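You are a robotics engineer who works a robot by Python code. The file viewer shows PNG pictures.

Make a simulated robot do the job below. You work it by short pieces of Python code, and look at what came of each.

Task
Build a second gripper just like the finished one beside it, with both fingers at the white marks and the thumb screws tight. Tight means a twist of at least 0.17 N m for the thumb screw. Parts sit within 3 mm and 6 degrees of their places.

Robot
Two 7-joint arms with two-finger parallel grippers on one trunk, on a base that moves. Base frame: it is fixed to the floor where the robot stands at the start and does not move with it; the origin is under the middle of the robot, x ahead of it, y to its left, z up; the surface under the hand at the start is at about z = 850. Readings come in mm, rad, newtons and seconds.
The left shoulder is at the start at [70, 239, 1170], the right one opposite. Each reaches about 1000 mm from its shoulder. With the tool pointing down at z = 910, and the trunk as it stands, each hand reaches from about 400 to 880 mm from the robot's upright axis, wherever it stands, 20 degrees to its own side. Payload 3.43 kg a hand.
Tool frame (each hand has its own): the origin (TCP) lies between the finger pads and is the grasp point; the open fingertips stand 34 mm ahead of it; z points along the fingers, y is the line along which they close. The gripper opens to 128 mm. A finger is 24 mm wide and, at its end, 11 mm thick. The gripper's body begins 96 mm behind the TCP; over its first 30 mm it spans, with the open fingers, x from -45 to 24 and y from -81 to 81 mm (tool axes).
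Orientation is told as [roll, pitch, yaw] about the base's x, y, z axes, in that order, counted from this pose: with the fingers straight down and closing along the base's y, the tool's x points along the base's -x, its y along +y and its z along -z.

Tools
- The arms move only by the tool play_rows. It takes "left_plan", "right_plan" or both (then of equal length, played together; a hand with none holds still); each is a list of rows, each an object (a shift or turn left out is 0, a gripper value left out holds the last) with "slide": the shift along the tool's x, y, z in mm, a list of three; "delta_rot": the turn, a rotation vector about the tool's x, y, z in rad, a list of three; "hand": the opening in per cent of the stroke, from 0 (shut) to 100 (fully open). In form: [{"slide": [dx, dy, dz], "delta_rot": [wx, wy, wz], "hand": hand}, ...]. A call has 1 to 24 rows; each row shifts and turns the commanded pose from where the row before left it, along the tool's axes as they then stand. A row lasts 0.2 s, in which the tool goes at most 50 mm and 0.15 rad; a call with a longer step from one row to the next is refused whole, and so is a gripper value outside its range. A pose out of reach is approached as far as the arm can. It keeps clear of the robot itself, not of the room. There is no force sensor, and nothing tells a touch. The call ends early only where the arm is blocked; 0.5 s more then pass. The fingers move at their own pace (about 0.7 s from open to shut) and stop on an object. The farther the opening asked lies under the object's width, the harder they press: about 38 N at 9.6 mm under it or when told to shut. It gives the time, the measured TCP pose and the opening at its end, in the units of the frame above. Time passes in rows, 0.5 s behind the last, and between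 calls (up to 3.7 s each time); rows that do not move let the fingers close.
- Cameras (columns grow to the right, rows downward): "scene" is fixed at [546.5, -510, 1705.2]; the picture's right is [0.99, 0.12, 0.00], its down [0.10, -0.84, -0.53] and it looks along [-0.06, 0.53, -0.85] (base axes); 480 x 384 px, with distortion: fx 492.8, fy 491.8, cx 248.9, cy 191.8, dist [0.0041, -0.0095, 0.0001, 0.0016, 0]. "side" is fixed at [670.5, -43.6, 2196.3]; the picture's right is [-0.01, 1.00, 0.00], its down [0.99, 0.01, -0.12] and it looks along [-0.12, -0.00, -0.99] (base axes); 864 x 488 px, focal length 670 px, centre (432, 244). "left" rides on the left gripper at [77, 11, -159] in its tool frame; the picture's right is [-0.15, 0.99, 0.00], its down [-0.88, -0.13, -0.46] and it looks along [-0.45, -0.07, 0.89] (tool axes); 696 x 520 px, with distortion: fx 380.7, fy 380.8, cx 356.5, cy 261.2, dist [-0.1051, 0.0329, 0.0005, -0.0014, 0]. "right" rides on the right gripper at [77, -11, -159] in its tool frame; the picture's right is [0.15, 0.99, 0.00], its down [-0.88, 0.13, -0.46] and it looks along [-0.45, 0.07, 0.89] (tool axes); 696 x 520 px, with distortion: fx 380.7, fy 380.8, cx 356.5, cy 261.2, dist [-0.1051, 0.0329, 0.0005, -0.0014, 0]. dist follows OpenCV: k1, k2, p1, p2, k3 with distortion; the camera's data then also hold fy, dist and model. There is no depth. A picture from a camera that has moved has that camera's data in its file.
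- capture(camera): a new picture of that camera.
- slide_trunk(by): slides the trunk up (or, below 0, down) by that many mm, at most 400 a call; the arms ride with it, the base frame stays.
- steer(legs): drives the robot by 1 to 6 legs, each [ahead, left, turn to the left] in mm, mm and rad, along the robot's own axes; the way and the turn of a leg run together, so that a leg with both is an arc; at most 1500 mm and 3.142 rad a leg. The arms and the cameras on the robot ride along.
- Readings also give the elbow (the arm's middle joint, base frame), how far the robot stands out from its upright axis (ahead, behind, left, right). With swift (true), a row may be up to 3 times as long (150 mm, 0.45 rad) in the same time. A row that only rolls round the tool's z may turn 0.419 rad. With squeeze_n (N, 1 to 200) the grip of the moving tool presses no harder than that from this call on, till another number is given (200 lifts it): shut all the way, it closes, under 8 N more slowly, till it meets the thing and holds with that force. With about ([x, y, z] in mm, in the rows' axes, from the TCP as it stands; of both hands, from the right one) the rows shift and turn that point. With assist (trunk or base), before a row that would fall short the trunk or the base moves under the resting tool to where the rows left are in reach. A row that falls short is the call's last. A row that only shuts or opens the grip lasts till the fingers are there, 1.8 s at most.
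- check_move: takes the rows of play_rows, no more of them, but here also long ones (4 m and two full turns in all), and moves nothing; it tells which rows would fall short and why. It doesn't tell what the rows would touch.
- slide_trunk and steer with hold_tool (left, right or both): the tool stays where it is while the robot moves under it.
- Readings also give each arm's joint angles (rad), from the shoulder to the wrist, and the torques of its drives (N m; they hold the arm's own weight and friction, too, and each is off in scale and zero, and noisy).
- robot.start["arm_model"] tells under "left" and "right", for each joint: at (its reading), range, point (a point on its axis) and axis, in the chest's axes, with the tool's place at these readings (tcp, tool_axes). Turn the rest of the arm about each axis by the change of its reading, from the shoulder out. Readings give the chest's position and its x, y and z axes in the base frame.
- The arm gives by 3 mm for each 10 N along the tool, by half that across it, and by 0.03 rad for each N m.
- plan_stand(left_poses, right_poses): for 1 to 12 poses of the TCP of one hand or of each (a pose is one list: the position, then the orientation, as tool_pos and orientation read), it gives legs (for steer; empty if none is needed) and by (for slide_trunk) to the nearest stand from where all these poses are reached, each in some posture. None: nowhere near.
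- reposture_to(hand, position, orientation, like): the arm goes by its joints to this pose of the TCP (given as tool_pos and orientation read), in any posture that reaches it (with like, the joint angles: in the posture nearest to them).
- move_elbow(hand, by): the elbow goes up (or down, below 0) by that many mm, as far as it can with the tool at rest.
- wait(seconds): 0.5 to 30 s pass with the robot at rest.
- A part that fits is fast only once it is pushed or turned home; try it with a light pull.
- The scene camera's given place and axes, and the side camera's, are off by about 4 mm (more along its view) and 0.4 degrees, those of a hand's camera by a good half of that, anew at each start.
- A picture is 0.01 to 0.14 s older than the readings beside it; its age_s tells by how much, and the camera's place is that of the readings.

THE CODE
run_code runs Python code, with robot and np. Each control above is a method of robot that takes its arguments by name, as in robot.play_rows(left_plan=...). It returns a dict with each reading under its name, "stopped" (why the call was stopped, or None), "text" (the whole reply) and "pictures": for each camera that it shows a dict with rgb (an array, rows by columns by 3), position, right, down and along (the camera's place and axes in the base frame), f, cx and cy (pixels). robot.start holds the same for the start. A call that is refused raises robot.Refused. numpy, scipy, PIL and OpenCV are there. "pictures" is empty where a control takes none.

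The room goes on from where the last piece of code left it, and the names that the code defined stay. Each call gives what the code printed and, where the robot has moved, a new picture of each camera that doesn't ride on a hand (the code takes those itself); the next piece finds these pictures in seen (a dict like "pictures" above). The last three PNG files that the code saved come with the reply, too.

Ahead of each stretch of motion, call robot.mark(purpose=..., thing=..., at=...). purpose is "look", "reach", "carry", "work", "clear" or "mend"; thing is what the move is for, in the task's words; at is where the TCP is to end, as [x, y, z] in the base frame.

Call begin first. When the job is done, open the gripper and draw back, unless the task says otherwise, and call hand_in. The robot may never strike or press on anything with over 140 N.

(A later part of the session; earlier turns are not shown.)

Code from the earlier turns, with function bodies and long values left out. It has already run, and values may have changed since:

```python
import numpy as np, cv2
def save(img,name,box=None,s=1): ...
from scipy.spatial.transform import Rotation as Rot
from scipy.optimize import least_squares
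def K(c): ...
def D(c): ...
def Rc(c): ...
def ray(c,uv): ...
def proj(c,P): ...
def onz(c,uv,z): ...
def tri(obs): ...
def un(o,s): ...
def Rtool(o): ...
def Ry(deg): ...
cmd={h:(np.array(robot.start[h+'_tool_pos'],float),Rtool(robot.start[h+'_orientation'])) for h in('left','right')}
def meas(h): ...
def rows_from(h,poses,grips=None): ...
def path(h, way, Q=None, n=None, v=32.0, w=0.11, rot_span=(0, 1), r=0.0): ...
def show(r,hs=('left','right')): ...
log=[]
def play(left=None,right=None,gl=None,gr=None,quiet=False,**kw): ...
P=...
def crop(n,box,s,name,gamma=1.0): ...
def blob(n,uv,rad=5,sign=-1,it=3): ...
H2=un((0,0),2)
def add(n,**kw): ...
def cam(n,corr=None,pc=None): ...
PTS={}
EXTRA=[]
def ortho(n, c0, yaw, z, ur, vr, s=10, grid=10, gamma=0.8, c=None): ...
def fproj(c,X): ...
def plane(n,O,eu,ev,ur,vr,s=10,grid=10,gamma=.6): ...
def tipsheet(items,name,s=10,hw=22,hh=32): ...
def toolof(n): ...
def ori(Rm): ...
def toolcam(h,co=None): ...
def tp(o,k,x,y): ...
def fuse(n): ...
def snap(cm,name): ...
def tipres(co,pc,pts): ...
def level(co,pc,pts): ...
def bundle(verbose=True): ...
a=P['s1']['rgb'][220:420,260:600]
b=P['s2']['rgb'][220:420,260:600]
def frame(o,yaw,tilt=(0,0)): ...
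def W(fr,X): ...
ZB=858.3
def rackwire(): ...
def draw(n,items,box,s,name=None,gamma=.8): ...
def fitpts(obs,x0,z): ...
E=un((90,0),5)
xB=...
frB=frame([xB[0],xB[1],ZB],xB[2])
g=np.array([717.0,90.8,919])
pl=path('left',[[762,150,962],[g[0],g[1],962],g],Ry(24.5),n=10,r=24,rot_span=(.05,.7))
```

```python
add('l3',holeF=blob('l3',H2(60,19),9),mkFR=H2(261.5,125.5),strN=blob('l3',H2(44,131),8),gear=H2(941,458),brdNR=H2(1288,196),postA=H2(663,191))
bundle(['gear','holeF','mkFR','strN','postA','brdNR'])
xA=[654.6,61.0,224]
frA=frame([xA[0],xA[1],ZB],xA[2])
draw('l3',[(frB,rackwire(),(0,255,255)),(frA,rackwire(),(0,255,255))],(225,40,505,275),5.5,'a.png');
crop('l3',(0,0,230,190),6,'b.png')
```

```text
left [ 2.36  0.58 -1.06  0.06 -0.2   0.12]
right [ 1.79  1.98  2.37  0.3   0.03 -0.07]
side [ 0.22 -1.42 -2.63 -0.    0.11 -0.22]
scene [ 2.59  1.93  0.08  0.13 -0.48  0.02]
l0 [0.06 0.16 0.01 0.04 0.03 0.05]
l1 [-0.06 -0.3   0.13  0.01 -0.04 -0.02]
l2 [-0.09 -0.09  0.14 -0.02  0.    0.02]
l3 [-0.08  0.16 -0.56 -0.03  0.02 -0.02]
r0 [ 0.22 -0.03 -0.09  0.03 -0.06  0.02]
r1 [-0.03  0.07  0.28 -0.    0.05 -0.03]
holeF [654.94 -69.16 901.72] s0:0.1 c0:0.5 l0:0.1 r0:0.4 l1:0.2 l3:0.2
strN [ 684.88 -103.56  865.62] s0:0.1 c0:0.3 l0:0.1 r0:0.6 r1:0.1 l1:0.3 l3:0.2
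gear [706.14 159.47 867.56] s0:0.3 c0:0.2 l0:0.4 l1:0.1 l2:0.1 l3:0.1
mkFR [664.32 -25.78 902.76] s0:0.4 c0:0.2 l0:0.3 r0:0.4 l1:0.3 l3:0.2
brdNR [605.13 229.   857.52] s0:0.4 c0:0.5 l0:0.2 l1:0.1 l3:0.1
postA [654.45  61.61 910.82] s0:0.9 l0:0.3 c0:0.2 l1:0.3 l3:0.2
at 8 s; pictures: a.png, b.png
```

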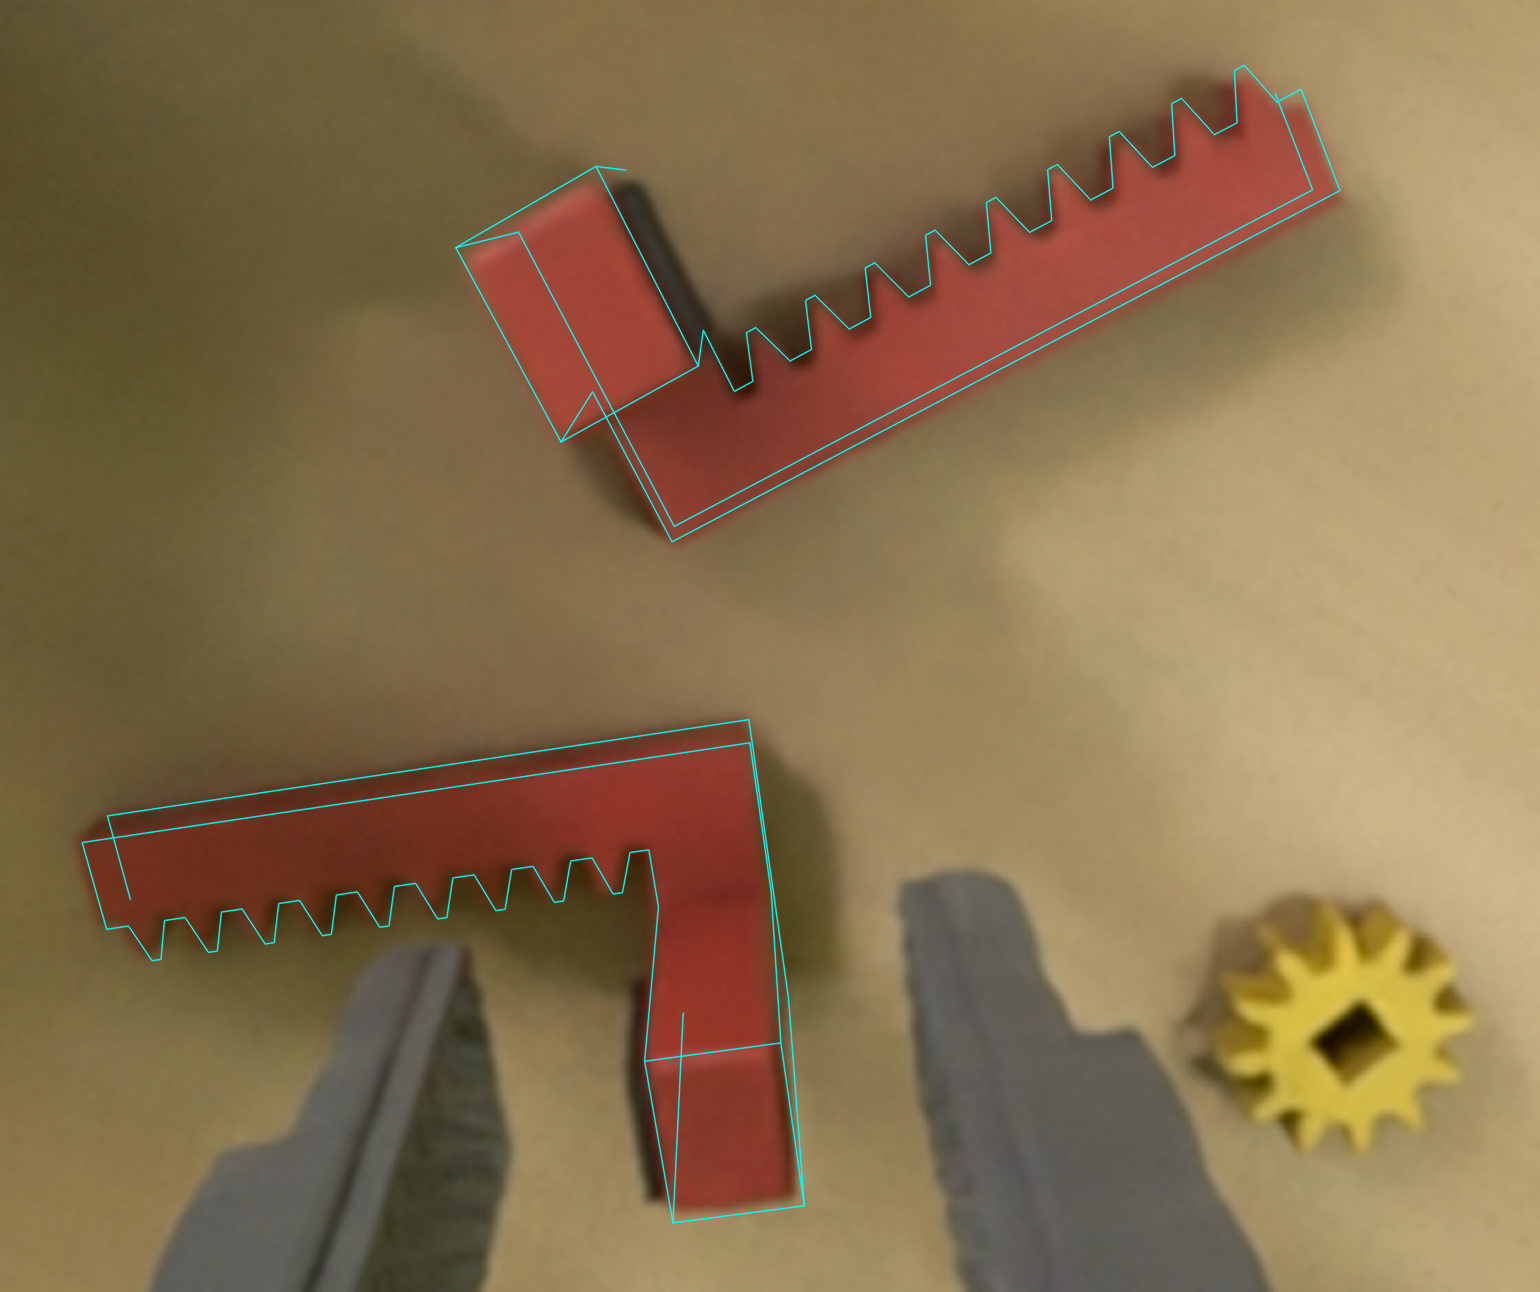

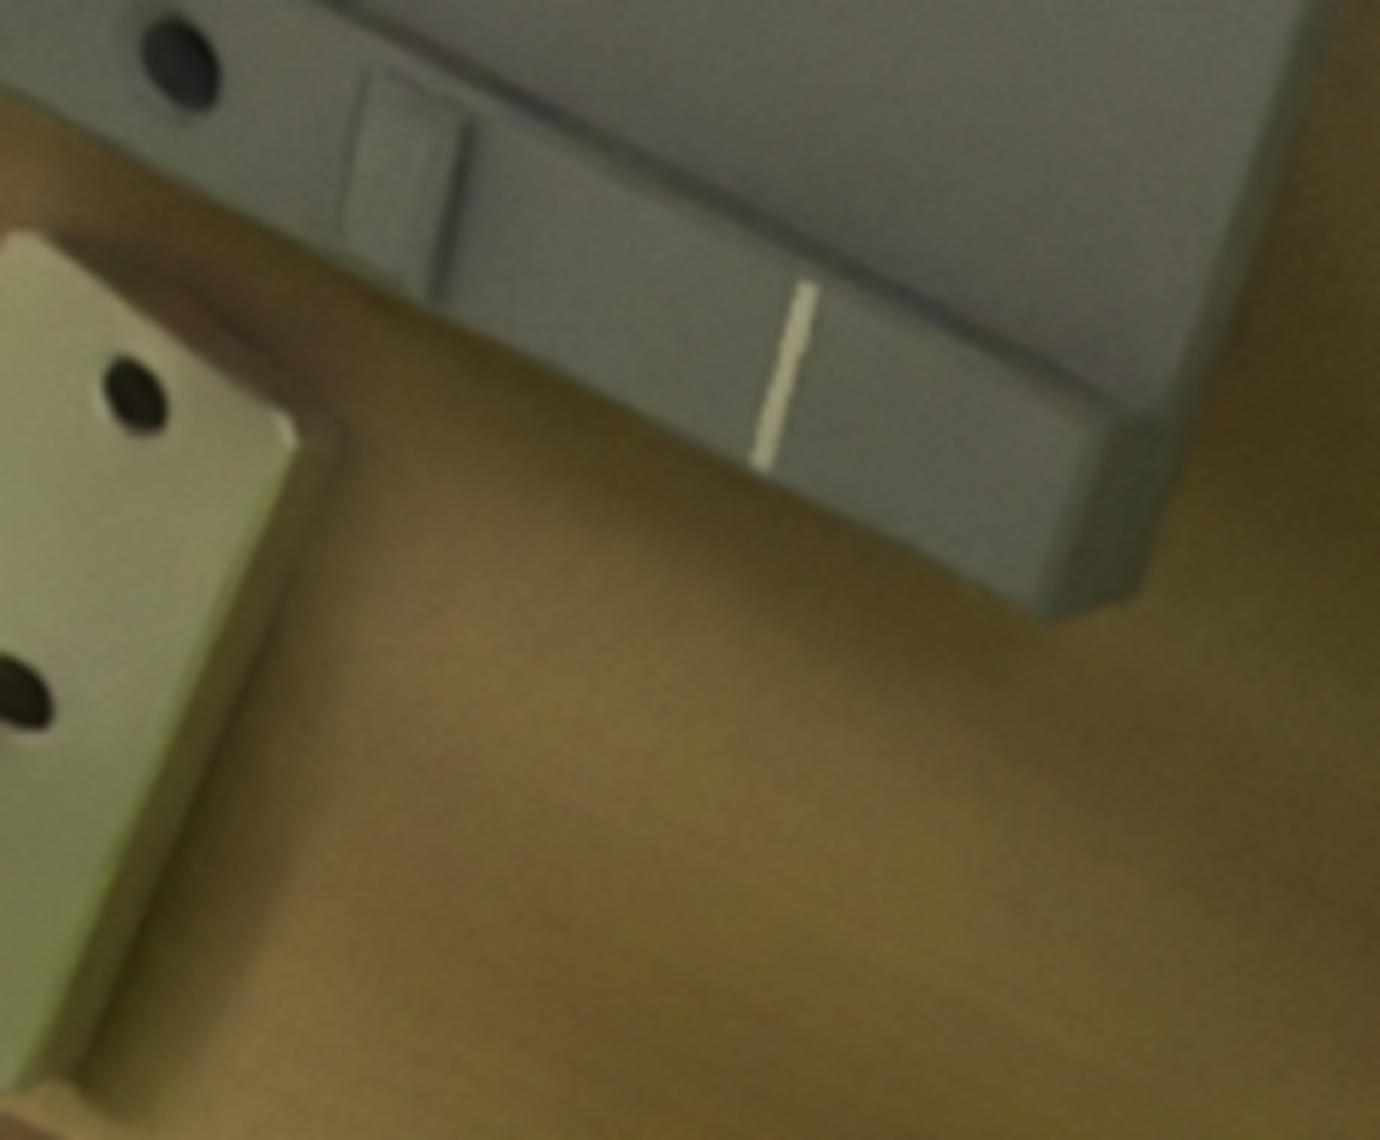

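```python
def housing():
    hc=np.mean([PTS[k] for k in('mkNL','mkNR','mkFL','mkFR')],0);d=PTS['mkNR']-PTS['mkNL']+PTS['mkFR']-PTS['mkFL']
    return hc,np.degrees(np.arctan2(-d[0],d[1]))
hc,hyaw=housing();print(hc,hyaw);HF=frame(hc,hyaw)
cmd['left']=(np.array([718.2,88.6,919.0]),cmd['left'][1])
robot.mark(purpose='reach',thing='first finger (rack)',at=[717.6,90,919])
q=np.array([717.6,90.0,919.])
r=play([(q,Ry(24.5)),(q,Ry(24.5))],gl=[None,0],squeeze_n=25)
snap('left','l4')
print(r['left_grip_width'])
draw('l4',[(frB,rackwire(),(0,255,255))],(225,150,425,275),7,'a.png');
```

```text
[623.03 -62.02 902.78] -12.369543013872146
left t 9.6 pos [715.3  90.9 917.4] ori [ 0.06  0.17 24.47] w 13.1 err [-2.3  0.9 -1.6] rerr [-0.02  0.18 -0.03] 
  q [ 1.59  0.32 -1.64  1.26 -1.53  1.51 -1.77] tau [26.16 -1.64 11.3  -2.29  0.08  0.08  0.04]
13.1
at 10 s; pictures: scene, side, a.png
```

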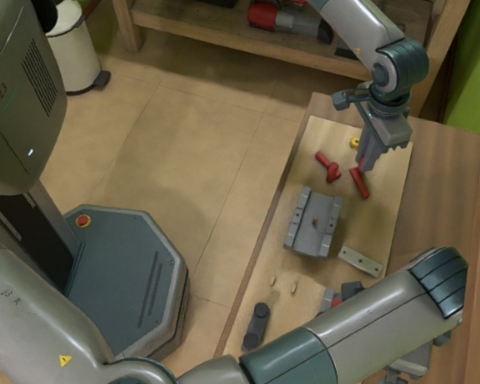

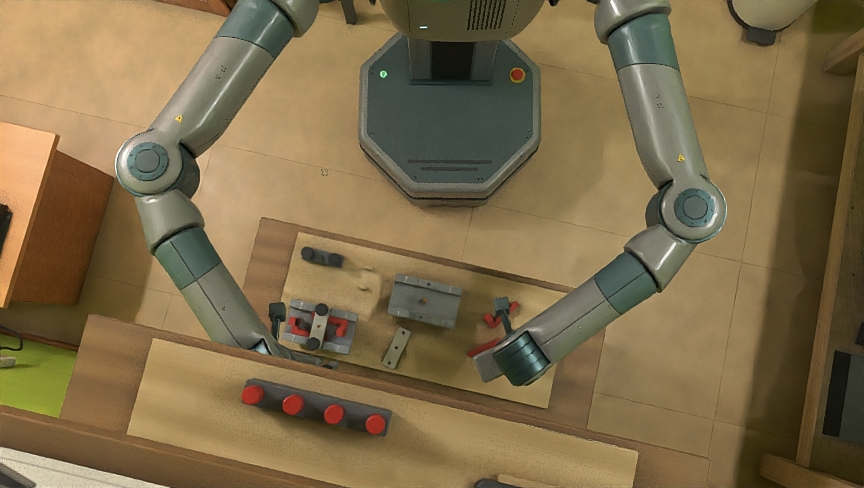

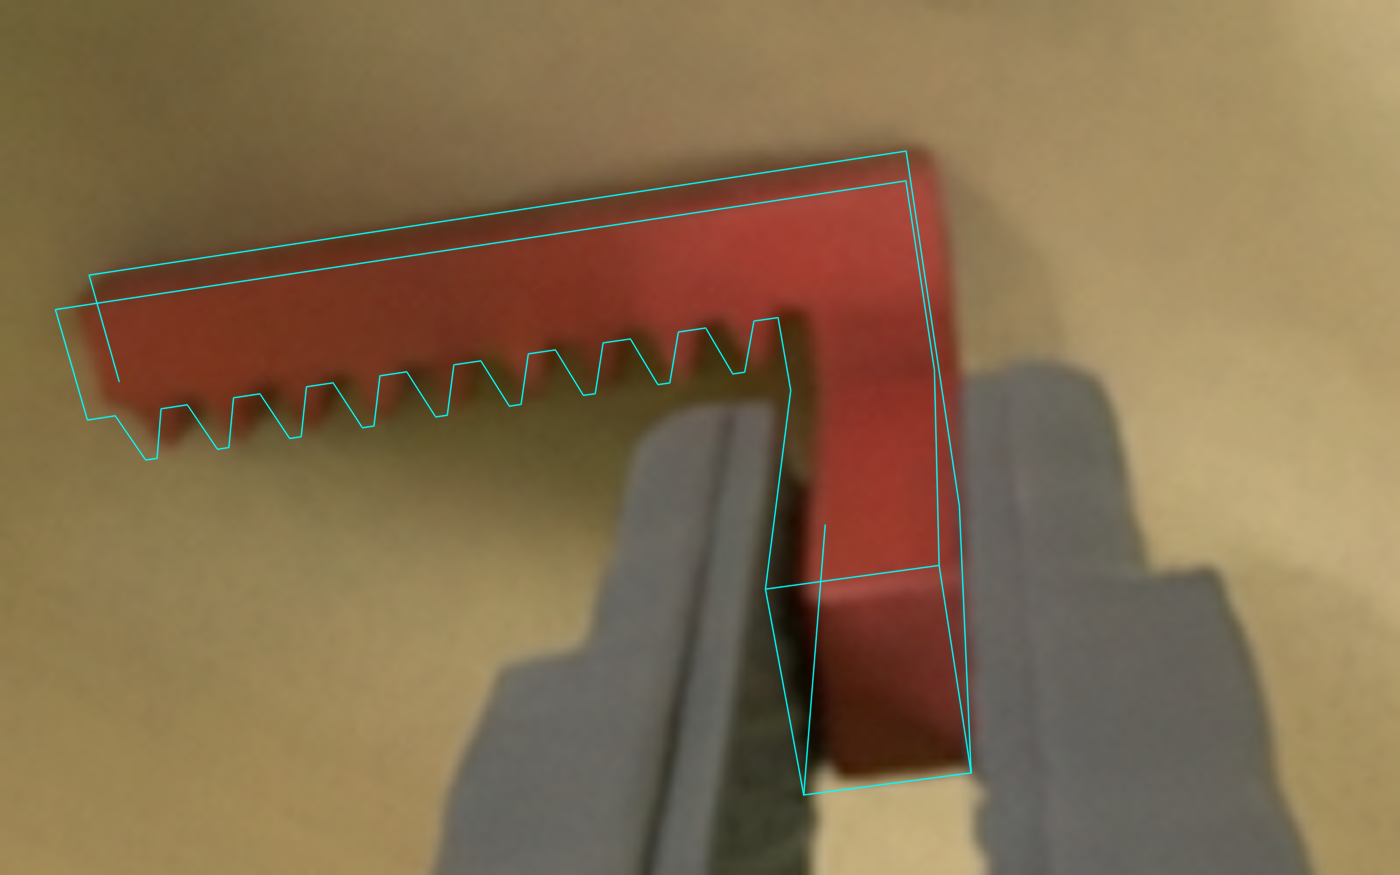

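```python
print(P['l4']['tool'][0])
t=W(HF,(44.3,0.6,0));t[2]=969
robot.mark(purpose='carry',thing='first finger (rack) into the base',at=[float(t[0]),float(t[1]),953])
pl=path('left',[[715,87,985],[t[0]+4,t[1]+5,985],t],Ry(hyaw),n=12,r=32,rot_span=(.15,.9))
for q,Q in pl: print(q,ori(Q)[2])
r=play(pl)
snap('left','l5');save(P['l5']['rgb'],'l.png',None,2);print(P['l5']['tool'][0],ori(P['l5']['tool'][1]))
```

```text
[716.39  91.82 918.41]
[717.21  89.55 929.  ] 24.5
[716.68  88.94 942.36] 24.5
[715.89  88.01 958.4 ] 21.888407369850725
[711.61  82.56 974.89] 17.308163214578027
[701.38  69.36 984.09] 12.38653440176947
[689.11  53.47 985.  ] 7.294213260193
[676.8   37.53 985.  ] 2.201892118616519
[664.9   22.12 985.  ] -2.7197366941920325
[653.83   7.78 984.89] -7.299980849464734
[644.1   -4.8  982.71] -11.368148018433638
[636.74 -14.25 976.96] -12.369543013872152
[633.1  -18.88 969.  ] -12.369543013872152
left t 12.9 pos [631.9 -20.4 968.5] ori [  0.06   0.11 -12.26] w 13.1 err [-1.2  -1.52 -0.5 ] rerr [0.08 0.1  0.11] 
  q [ 1.65  0.2  -1.58  1.47 -1.49  1.58 -2.09] tau [25.06 -0.06 11.9  -2.62 -0.08  0.03  0.09]
[632.28 -20.77 968.81] [  0.04   0.14 -12.28]
at 13 s; pictures: scene, side, l.png
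```

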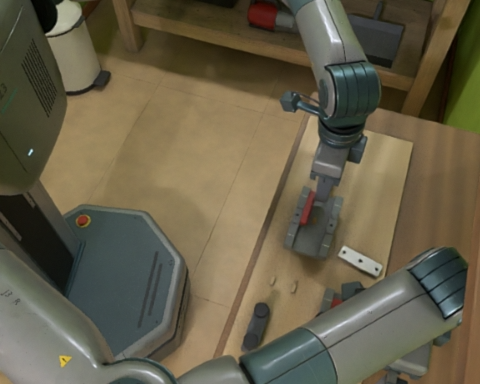

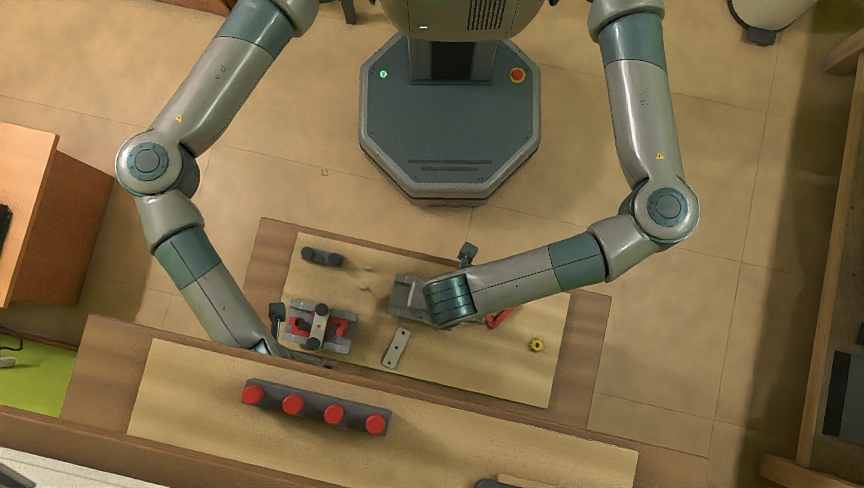

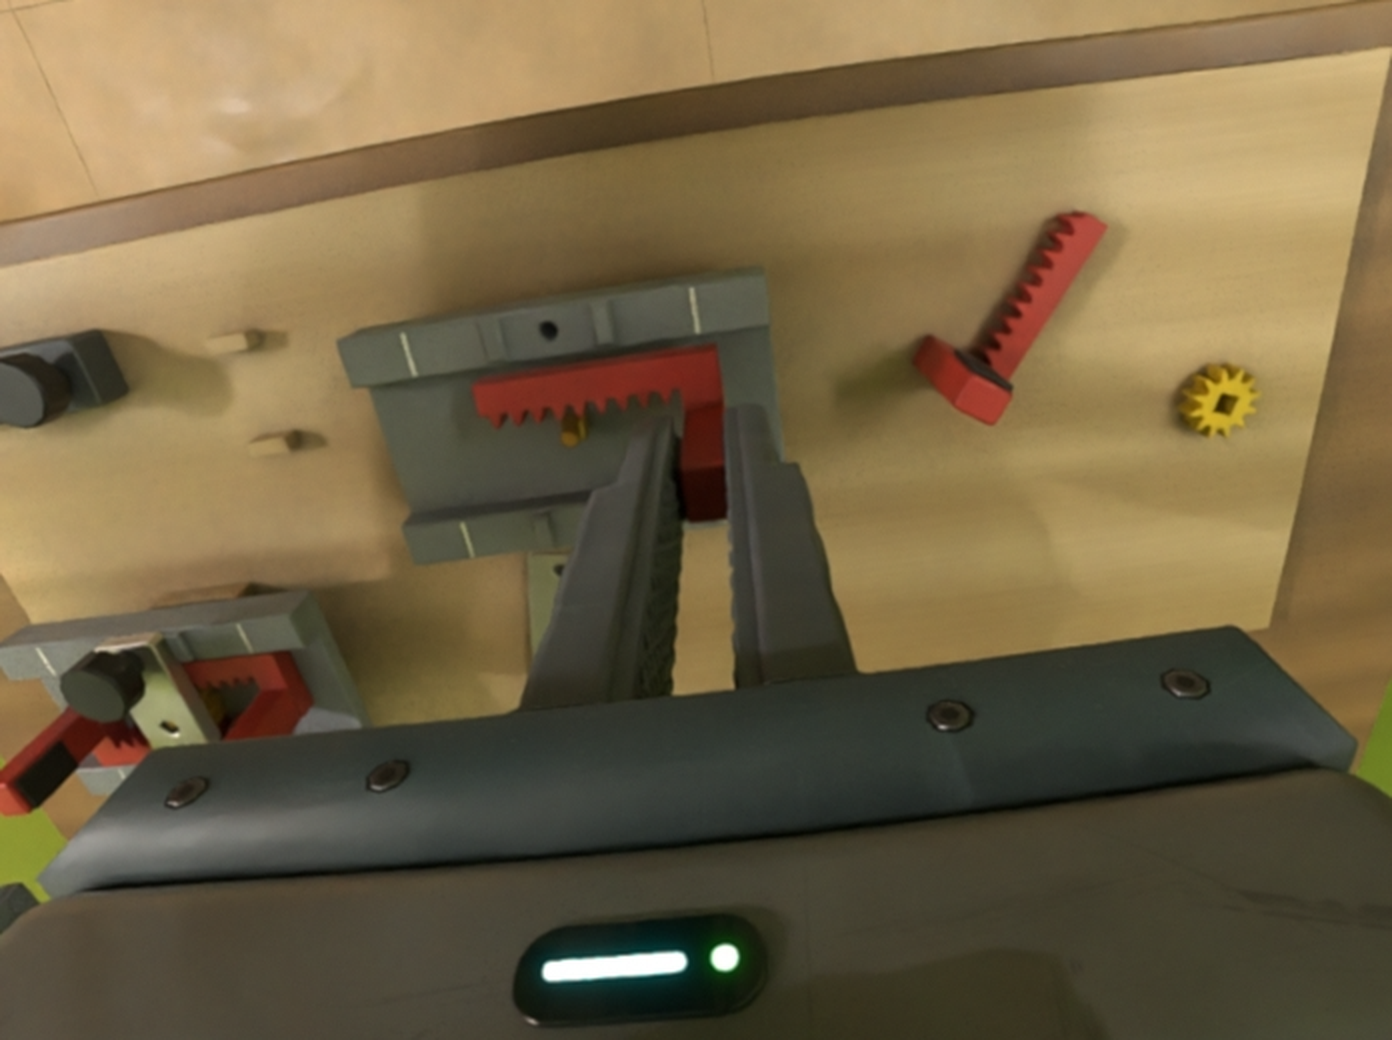

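```python
crop('l5',(160,120,400,290),6.5,'a.png',.7)
crop('l5',(270,195,305,230),24,'b.png',.7)
crop('l5',(0,280,200,420),7,'c.png',.7)
```

```text
at 13 s; pictures: a.png, b.png, c.png
```

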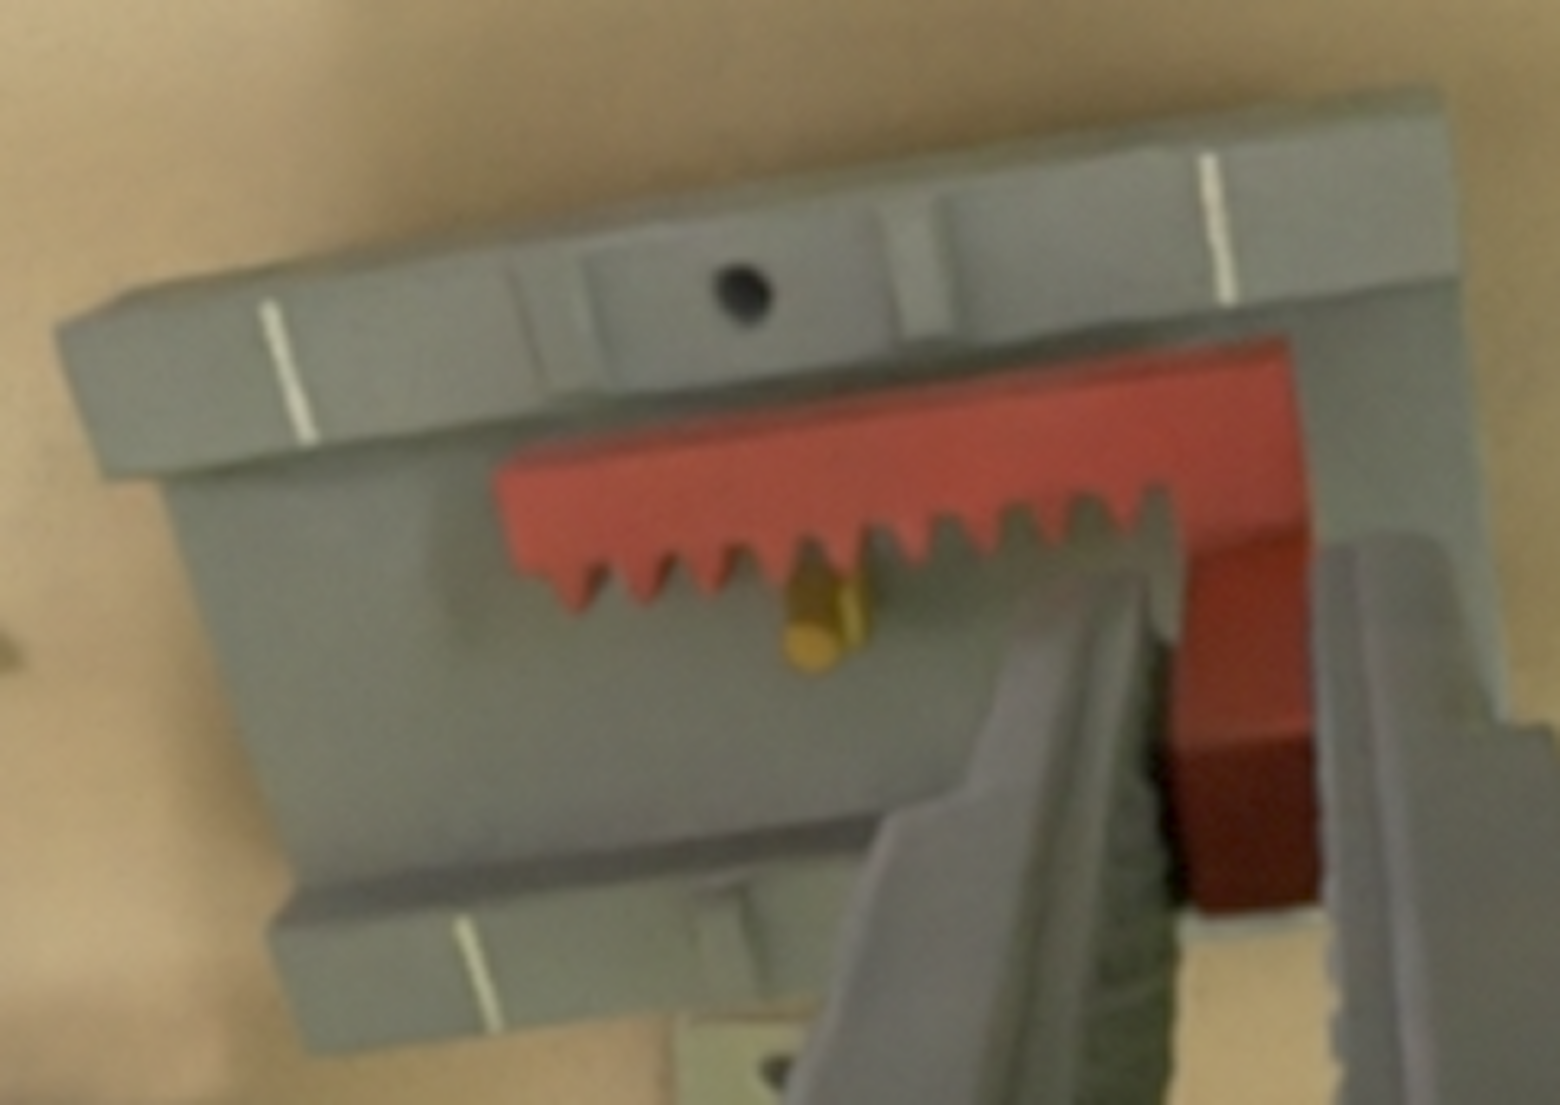

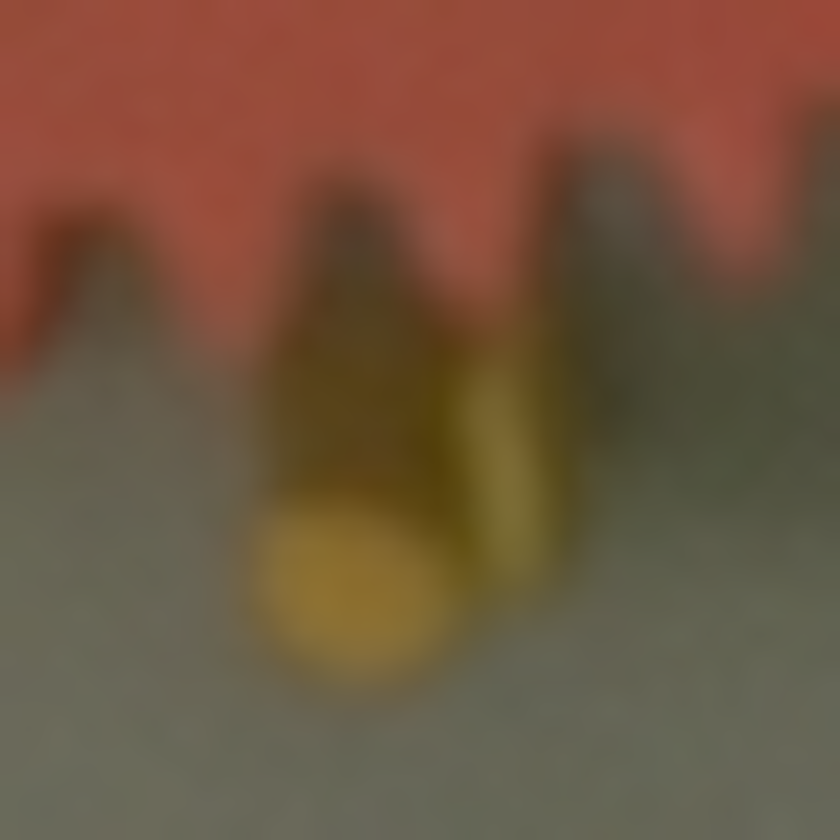

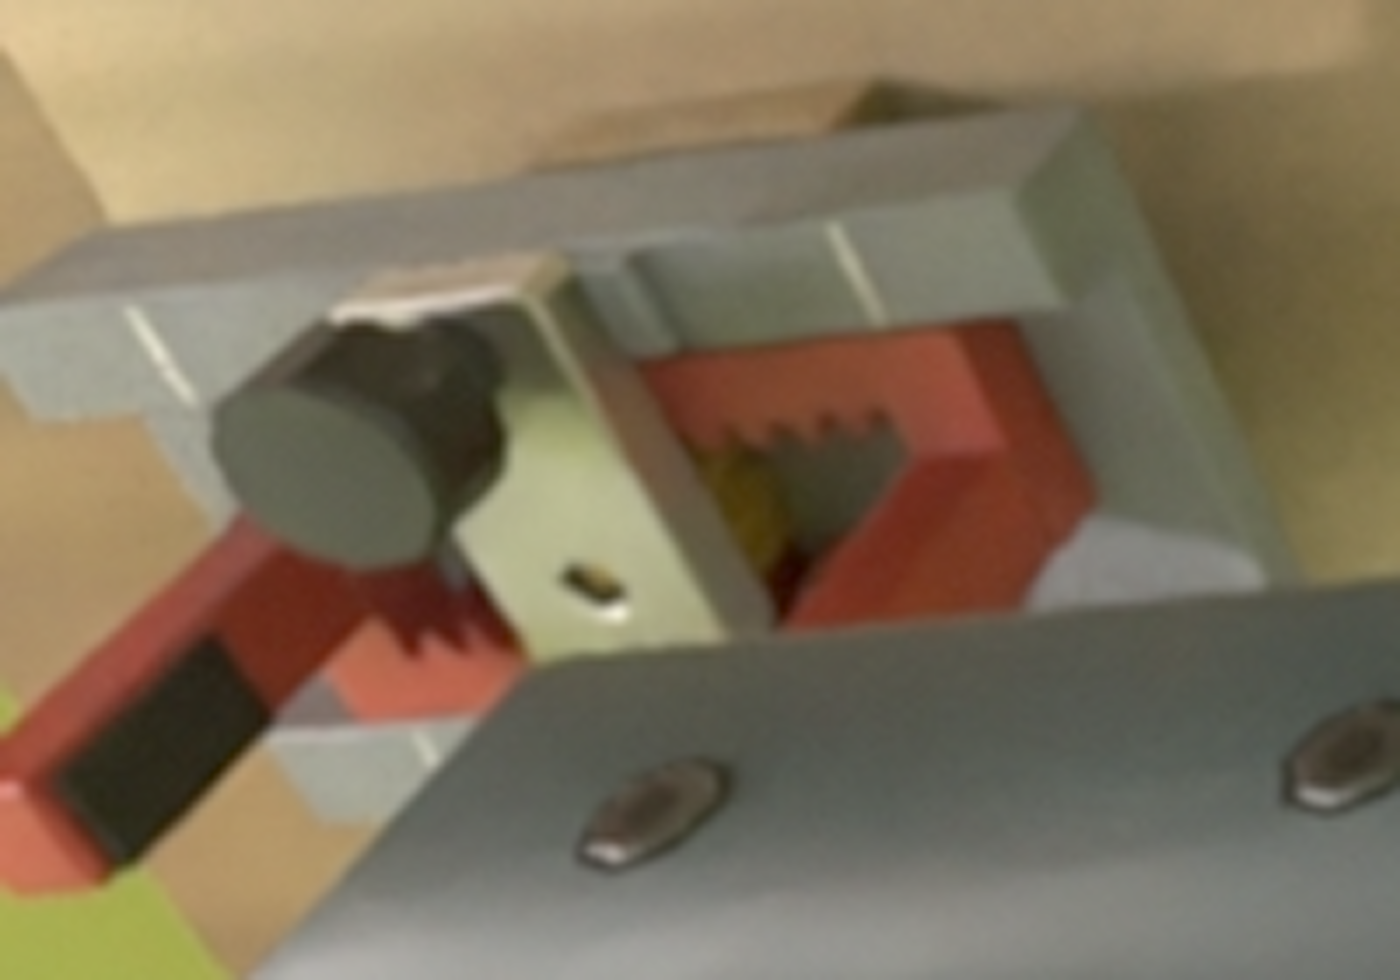

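```python
from scipy.ndimage import map_coordinates, gaussian_filter
def samp(img,c,X):
    uv=fproj(c,X.reshape(-1,3));return map_coordinates(img,[uv[:,1],uv[:,0]],order=1,mode='nearest').reshape(X.shape[:-1])
def markfit(n,k,fr=None,ret=False):
    # centre of a white mark: across = brightness centroid, along = half-height ends
    c=cam(n);g=P[n]['rgb'].astype(float).mean(2);o=PTS[k].copy();M=(HF if fr is None else fr)[1]
    for it in range(3):
        us=np.arange(-3.5,3.51,.1);vs=np.arange(-9.5,9.51,.1);U,V=np.meshgrid(us,vs)
        I=samp(g,c,o+U[...,None]*M[:,0]+V[...,None]*M[:,1])
        bg=(I[:,np.abs(us)>2.3]).mean(1,keepdims=True);J=I-bg
        pr=J[np.abs(vs)<5].mean(0);w=np.clip(pr-.3*pr.max(),0,None);du=(w*us).sum()/w.sum()
        pv=J[:,np.abs(us-du)<.7].mean(1);h=np.median(pv[np.abs(vs)<4])*.5
        idx=np.where(pv>h)[0];dv=(vs[idx[0]]+vs[idx[-1]])/2;ln=vs[idx[-1]]-vs[idx[0]]
        o=o+du*M[:,0]+dv*M[:,1]
    uv=fproj(c,o)[0]
    if ret: print(n,k,'len',round(ln,1),'shift',uv-fproj(c,PTS[k])[0])
    return tuple(uv)
G=un((160,120),6.5)
for k in('mkNL','mkNR','mkFL'): add('l5',**{k:markfit('l5',k,ret=True)})
for n,k in(('l3','mkFR'),('l1','mkFR'),('l1','mkNR'),('r1','mkFL'),('r1','mmNL'),('r1','mmNR'),('r1','mmFL'),('r1','mmFR'),('l5','mmNR'),('l5','mmNL')): add(n,**{k:markfit(n,k,ret=True)})
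add('l5',holeN=blob('l5',G(743,293),8),pin=G(812,647),gear=H2(1226,404),brdNR=H2(1390,48),brdFR=H2(1270,627),postA=H2(984,404))
def rigid(co,pc,pts):
    out=[]
    for pre in('mk','mm'):
        a,b,c,d=[pts[pre+k] for k in('NL','NR','FL','FR')]
        out+=list((a+d-b-c)/.1)+[(np.linalg.norm(a-d)-np.linalg.norm(b-c))/.1]
    out+=[(np.linalg.norm(pts['mkNL']-pts['mkNR'])-np.linalg.norm(pts['mmNL']-pts['mmNR']))/.1,(np.linalg.norm(pts['mkNL']-pts['mkFL'])-np.linalg.norm(pts['mmNL']-pts['mmFL']))/.1]
    return np.array(out)
EXTRA[:]=[tipres,level,rigid]
bundle()
hc,hyaw=housing();HF=frame(hc,hyaw);print(hc,hyaw)
def inH(X): return (np.array(X)-HF[0])@HF[1]
for k in('mkNL','mkFR','holeN','holeF'): print(k,inH(PTS[k]))
for z in (908,910,912): print(z,inH(onz(cam('l5'),G(812,647),z)))
```

```text
l5 mkNL len 13.3 shift [-0.03  1.09]
l5 mkNR len 13.5 shift [-0.27  1.33]
l5 mkFL len 13.2 shift [-0.49  0.2 ]
l3 mkFR len 13.6 shift [-0.69 -0.09]
l1 mkFR len 13.6 shift [-0.84 -0.29]
l1 mkNR len 13.4 shift [-0.2   0.56]
r1 mkFL len 13.6 shift [-0.24  0.3 ]
r1 mmNL len 13.5 shift [ 0.08 -0.1 ]
r1 mmNR len 13.2 shift [0.13 0.34]
r1 mmFL len 13.2 shift [0.   0.35]
r1 mmFR len 13.3 shift [-0.05  0.25]
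l5 mmNR len 11.9 shift [-1.07  0.24]
l5 mmNL len 15.1 shift [-0.34  1.46]
left [ 2.41  0.78 -0.95 -0.   -0.19  0.13]
right [ 1.62  1.88  2.27  0.33 -0.01 -0.04]
side [ 0.25 -1.4  -2.47 -0.    0.11 -0.2 ]
scene [ 2.57  1.96  0.16  0.13 -0.48  0.04]
l0 [0.06 0.26 0.03 0.06 0.03 0.04]
l1 [-0.04 -0.21  0.3   0.02 -0.02 -0.01]
l2 [-0.07 -0.14  0.1  -0.02 -0.01  0.04]
l3 [-0.2   0.09 -0.47 -0.02  0.03 -0.04]
l5 [ 0.13 -0.15 -0.16 -0.06 -0.02 -0.  ]
r0 [ 0.17 -0.05 -0.1   0.02 -0.04  0.01]
r1 [-0.02  0.1   0.2   0.01  0.03 -0.01]
holeN [591.06 -55.03 901.96] s0:0.2 c0:0.1 l0:0.2 r0:0.3 l5:0.3
holeF [654.99 -69.18 901.74] s0:0.1 c0:0.5 l0:0.1 r0:0.3 l1:0.2 l3:0.2
strN [ 684.81 -103.46  865.79] s0:0.1 c0:0.2 l0:0.1 r0:0.6 r1:0.2 l1:0.2 l3:0.3
strM [ 714.08 -117.    865.69] s0:0.3 c0:0.3 l0:0.2 r0:0.4 r1:0.1 l1:0.1
strF [ 743.75 -130.51  865.68] s0:0.1 c0:0.1 l0:0.2 r0:0.3 r1:0.1 l1:0.0
gear [706.02 159.46 867.89] s0:0.4 c0:0.2 l0:0.3 l1:0.1 l2:0.2 l3:0.6 l5:0.5
scrA [ 531.82 -292.98  894.01] s0:0.0 c0:0.2 r0:0.1
scrB [ 543.39 -239.27  893.6 ] s0:0.1 c0:0.2 r0:0.1
mscrN [ 641.85 -255.66  928.99] s0:0.1 c0:0.2 r0:0.1
mscrF [ 706.2  -269.6   928.32] s0:0.2 c0:0.5 r0:0.4 l0:0.1 r1:0.1
mpin [ 674.6  -263.15  910.95] s0:0.3 c0:0.1 r0:0.2 l0:0.1 r1:0.1
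mkNL [581.88 -98.21 902.9 ] s0:0.1 c0:0.6 l0:0.4 r0:0.3 l5:0.1
mkNR [600.86 -11.99 902.96] s0:0.6 c0:0.4 l0:0.2 r0:0.8 l1:0.4 l5:0.2
mkFL [ 645.3  -112.14  902.88] s0:1.0 c0:0.1 l0:0.2 r0:0.5 r1:0.2 l5:0.4
mkFR [664.27 -25.94 902.95] s0:0.3 c0:0.2 l0:0.4 r0:0.5 l1:0.4 l3:0.3
brdNR [605.22 228.85 857.27] s0:0.5 c0:0.3 l0:0.1 l1:0.2 l3:0.2 l5:0.3
brdFR [829.23 180.23 858.17] s0:0.5 c0:0.4 l0:0.1 l2:0.3 l5:0.3
brdNL [ 486.64 -318.96  857.79] s0:0.6 c0:0.3 r0:0.2
mmNL [ 633.53 -299.27  902.93] r1:0.1 r0:0.2 c0:0.3 s0:0.2 l5:0.6
mmNR [ 652.15 -212.98  902.89] r1:0.4 r0:0.1 c0:0.4 s0:0.4 l0:0.7 l5:0.8
mmFL [ 696.98 -312.99  902.92] r1:0.2 c0:0.7 s0:0.6
mmFR [ 715.61 -226.7   902.88] r1:0.2 c0:0.4 s0:0.4
brdFL [ 710.09 -368.06  857.78] r1:0.1 s0:0.6
mpostL [ 664.93 -306.52  944.08] r1:0.2 r0:0.5 c0:0.4 s0:0.8
mpostR [ 684.26 -219.17  944.03] r1:0.3 r0:0.8 c0:0.7 s0:0.9 l0:0.4
mcFR [ 727.28 -207.17  902.88] r1:0.2 r0:0.4
mcNR [ 649.56 -190.39  902.87] r1:0.1 r0:0.5
mcFL [ 699.44 -335.46  902.89] r1:0.2 r0:0.6
cFL [ 647.54 -134.15  902.95] r1:0.1 r0:0.6
postA [654.65  61.45 910.83] s0:0.9 l0:0.1 c0:0.4 l1:0.3 l3:0.6 l5:1.9
postB [767.67 159.6  910.81] s0:0.5 l0:0.1 c0:0.1 l1:0.1
[623.08 -62.07 902.92] -12.409575058102252
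mkNL [-44.14 -32.47  -0.03]
mkFR [44.13 32.46  0.03]
holeN [ -0.   -32.79  -0.97]
holeF [-0.09 32.7  -1.18]
908 [ 0.18 -0.04  5.08]
910 [ 0.69 -0.73  7.08]
912 [ 1.19 -1.41  9.08]
at 13 s; pictures: none, as the robot has not moved
```

```python
ZB=857.8
def rackpolys(h=10.,post=True):
    ps=[[(5.8,7.5),(5.8,-24),(-5.8,-24),(-5.8,7.5)],[(5.8,-24),(-64.7,-24),(-64.7,-14.3),(5.8,-14.3)]]
    for k in range(9):
        c=-10-6.283*k;ps.append([(c-2.0,-14.4),(c-.5,-10.1),(c+.5,-10.1),(c+2.0,-14.4)])
    out=[np.array([(u,v,z) for u,v in p for z in(0,h)]) for p in ps]
    if post: out.append(np.array([(u,v,z) for u in(-5.8,5.8) for v in(-7.5,7.5) for z in(0,52.5)]))
    return out
def render(c,fr,polys,box,ss=6,sig=.9):
    im=np.zeros(((box[3]-box[1])*ss,(box[2]-box[0])*ss),np.uint8)
    for p in polys:
        uv=(fproj(c,W(fr,p))-np.array(box[:2])+.5)*ss-.5
        hl=cv2.convexHull(uv.astype(np.float32))[:,0]
        cv2.fillConvexPoly(im,np.round(hl*16).astype(np.int32),255,cv2.LINE_AA,4)
    return gaussian_filter(cv2.resize(im.astype(np.float32)/255,(box[2]-box[0],box[3]-box[1]),interpolation=cv2.INTER_AREA),sig)
def redness(n):
    a=P[n]['rgb'].astype(float);return a[...,0]-a[...,1]
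from scipy.optimize import minimize
def fitsil(n,mk,x0,polys,feat,keep=None,step=None,name=None,sig=.9):
    c=cam(n);allp=fproj(c,W(mk(x0),np.vstack(polys)))
    box=(max(0,int(allp[:,0].min())-8),max(0,int(allp[:,1].min())-8),min(696,int(allp[:,0].max())+9),min(520,int(allp[:,1].max())+9))
    I=feat[box[1]:box[3],box[0]:box[2]];ys,xs=np.mgrid[box[1]:box[3],box[0]:box[2]]
    m0=render(c,mk(x0),polys,box,sig=2.5);m=(m0>.02)
    if keep is not None: m&=keep(xs,ys)
    X=(xs[m]-xs[m].mean())/50;Y=(ys[m]-ys[m].mean())/50
    def cost(x):
        r_=render(c,mk(x),polys,box,sig=sig)[m];A=np.c_[r_,r_*X,r_*Y,r_*X*X,np.ones_like(r_),X,Y]
        return np.mean((A@np.linalg.lstsq(A,I[m],rcond=None)[0]-I[m])**2)
    x0=np.array(x0,float);st=np.ones(len(x0))*.7 if step is None else np.array(step)
    s=minimize(cost,x0,method='Nelder-Mead',options=dict(initial_simplex=np.vstack([x0,x0+np.diag(st)]),xatol=.01,fatol=1e-3))
    print(n,'fit',s.x,'rms',np.sqrt(s.fun));return s.x
def mkH(z,flip=0): return lambda x:frame(np.r_[W(HF,(x[0],x[1],0))[:2],z],hyaw+x[2]+flip)
keep=lambda xs,ys:ys<205+ (xs<315)*12
for z in(907.,908.,909.): x=fitsil('l5',mkH(z),[43.5,0,0],rackpolys(),redness('l5'),keep)
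x=fitsil('l5',mkH(908),[43.5,0,0],rackpolys(),redness('l5'),keep)
def housewire():
    Ls=[]
    for s in(-1,1):
        Ls.append([(-66,s*24.6,-.4),(66,s*24.6,-.4),(66,s*39.5,-.4),(-66,s*39.5,-.4),(-66,s*24.6,-.4)])
        for t in(-1,1): Ls.append([(t*44.14,s*25.7,0),(t*44.14,s*39.2,0)])
    Ls.append([(2.5*np.cos(a),2.5*np.sin(a),4.8) for a in np.linspace(0,6.3,20)])
    return Ls
draw('l5',[(mkH(908)(x),rackwire(),(0,255,255)),(HF,housewire(),(255,255,0))],(160,120,400,290),6.5,'a.png');
# the finished gripper's racks by the same fit
mc=np.mean([PTS[k] for k in('mmNL','mmNR','mmFL','mmFR')],0);d=PTS['mmNR']-PTS['mmNL']+PTS['mmFR']-PTS['mmFL'];myaw=np.degrees(np.arctan2(-d[0],d[1]));MF=frame(mc,myaw)
def mkM(z,flip=0): return lambda x:frame(np.r_[W(MF,(x[0],x[1],0))[:2],z],myaw+x[2]+flip)
draw('r1',[(mkM(891.5)([44.56,0,0]),rackwire(),(0,255,255)),(mkM(891.5,180)([-44.56,0,0]),rackwire(),(0,255,255)),(MF,housewire(),(255,255,0))],(270,0,550,195),5.5,'b.png');
```

```text
l5 fit [42.42  1.28 -0.26] rms 10.119446880543524
l5 fit [42.63  1.04 -0.25] rms 9.932886371282507
l5 fit [42.74  0.82 -0.39] rms 9.844722473252771
l5 fit [42.63  1.04 -0.25] rms 9.932886371282507
at 13 s; pictures: a.png, b.png
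```

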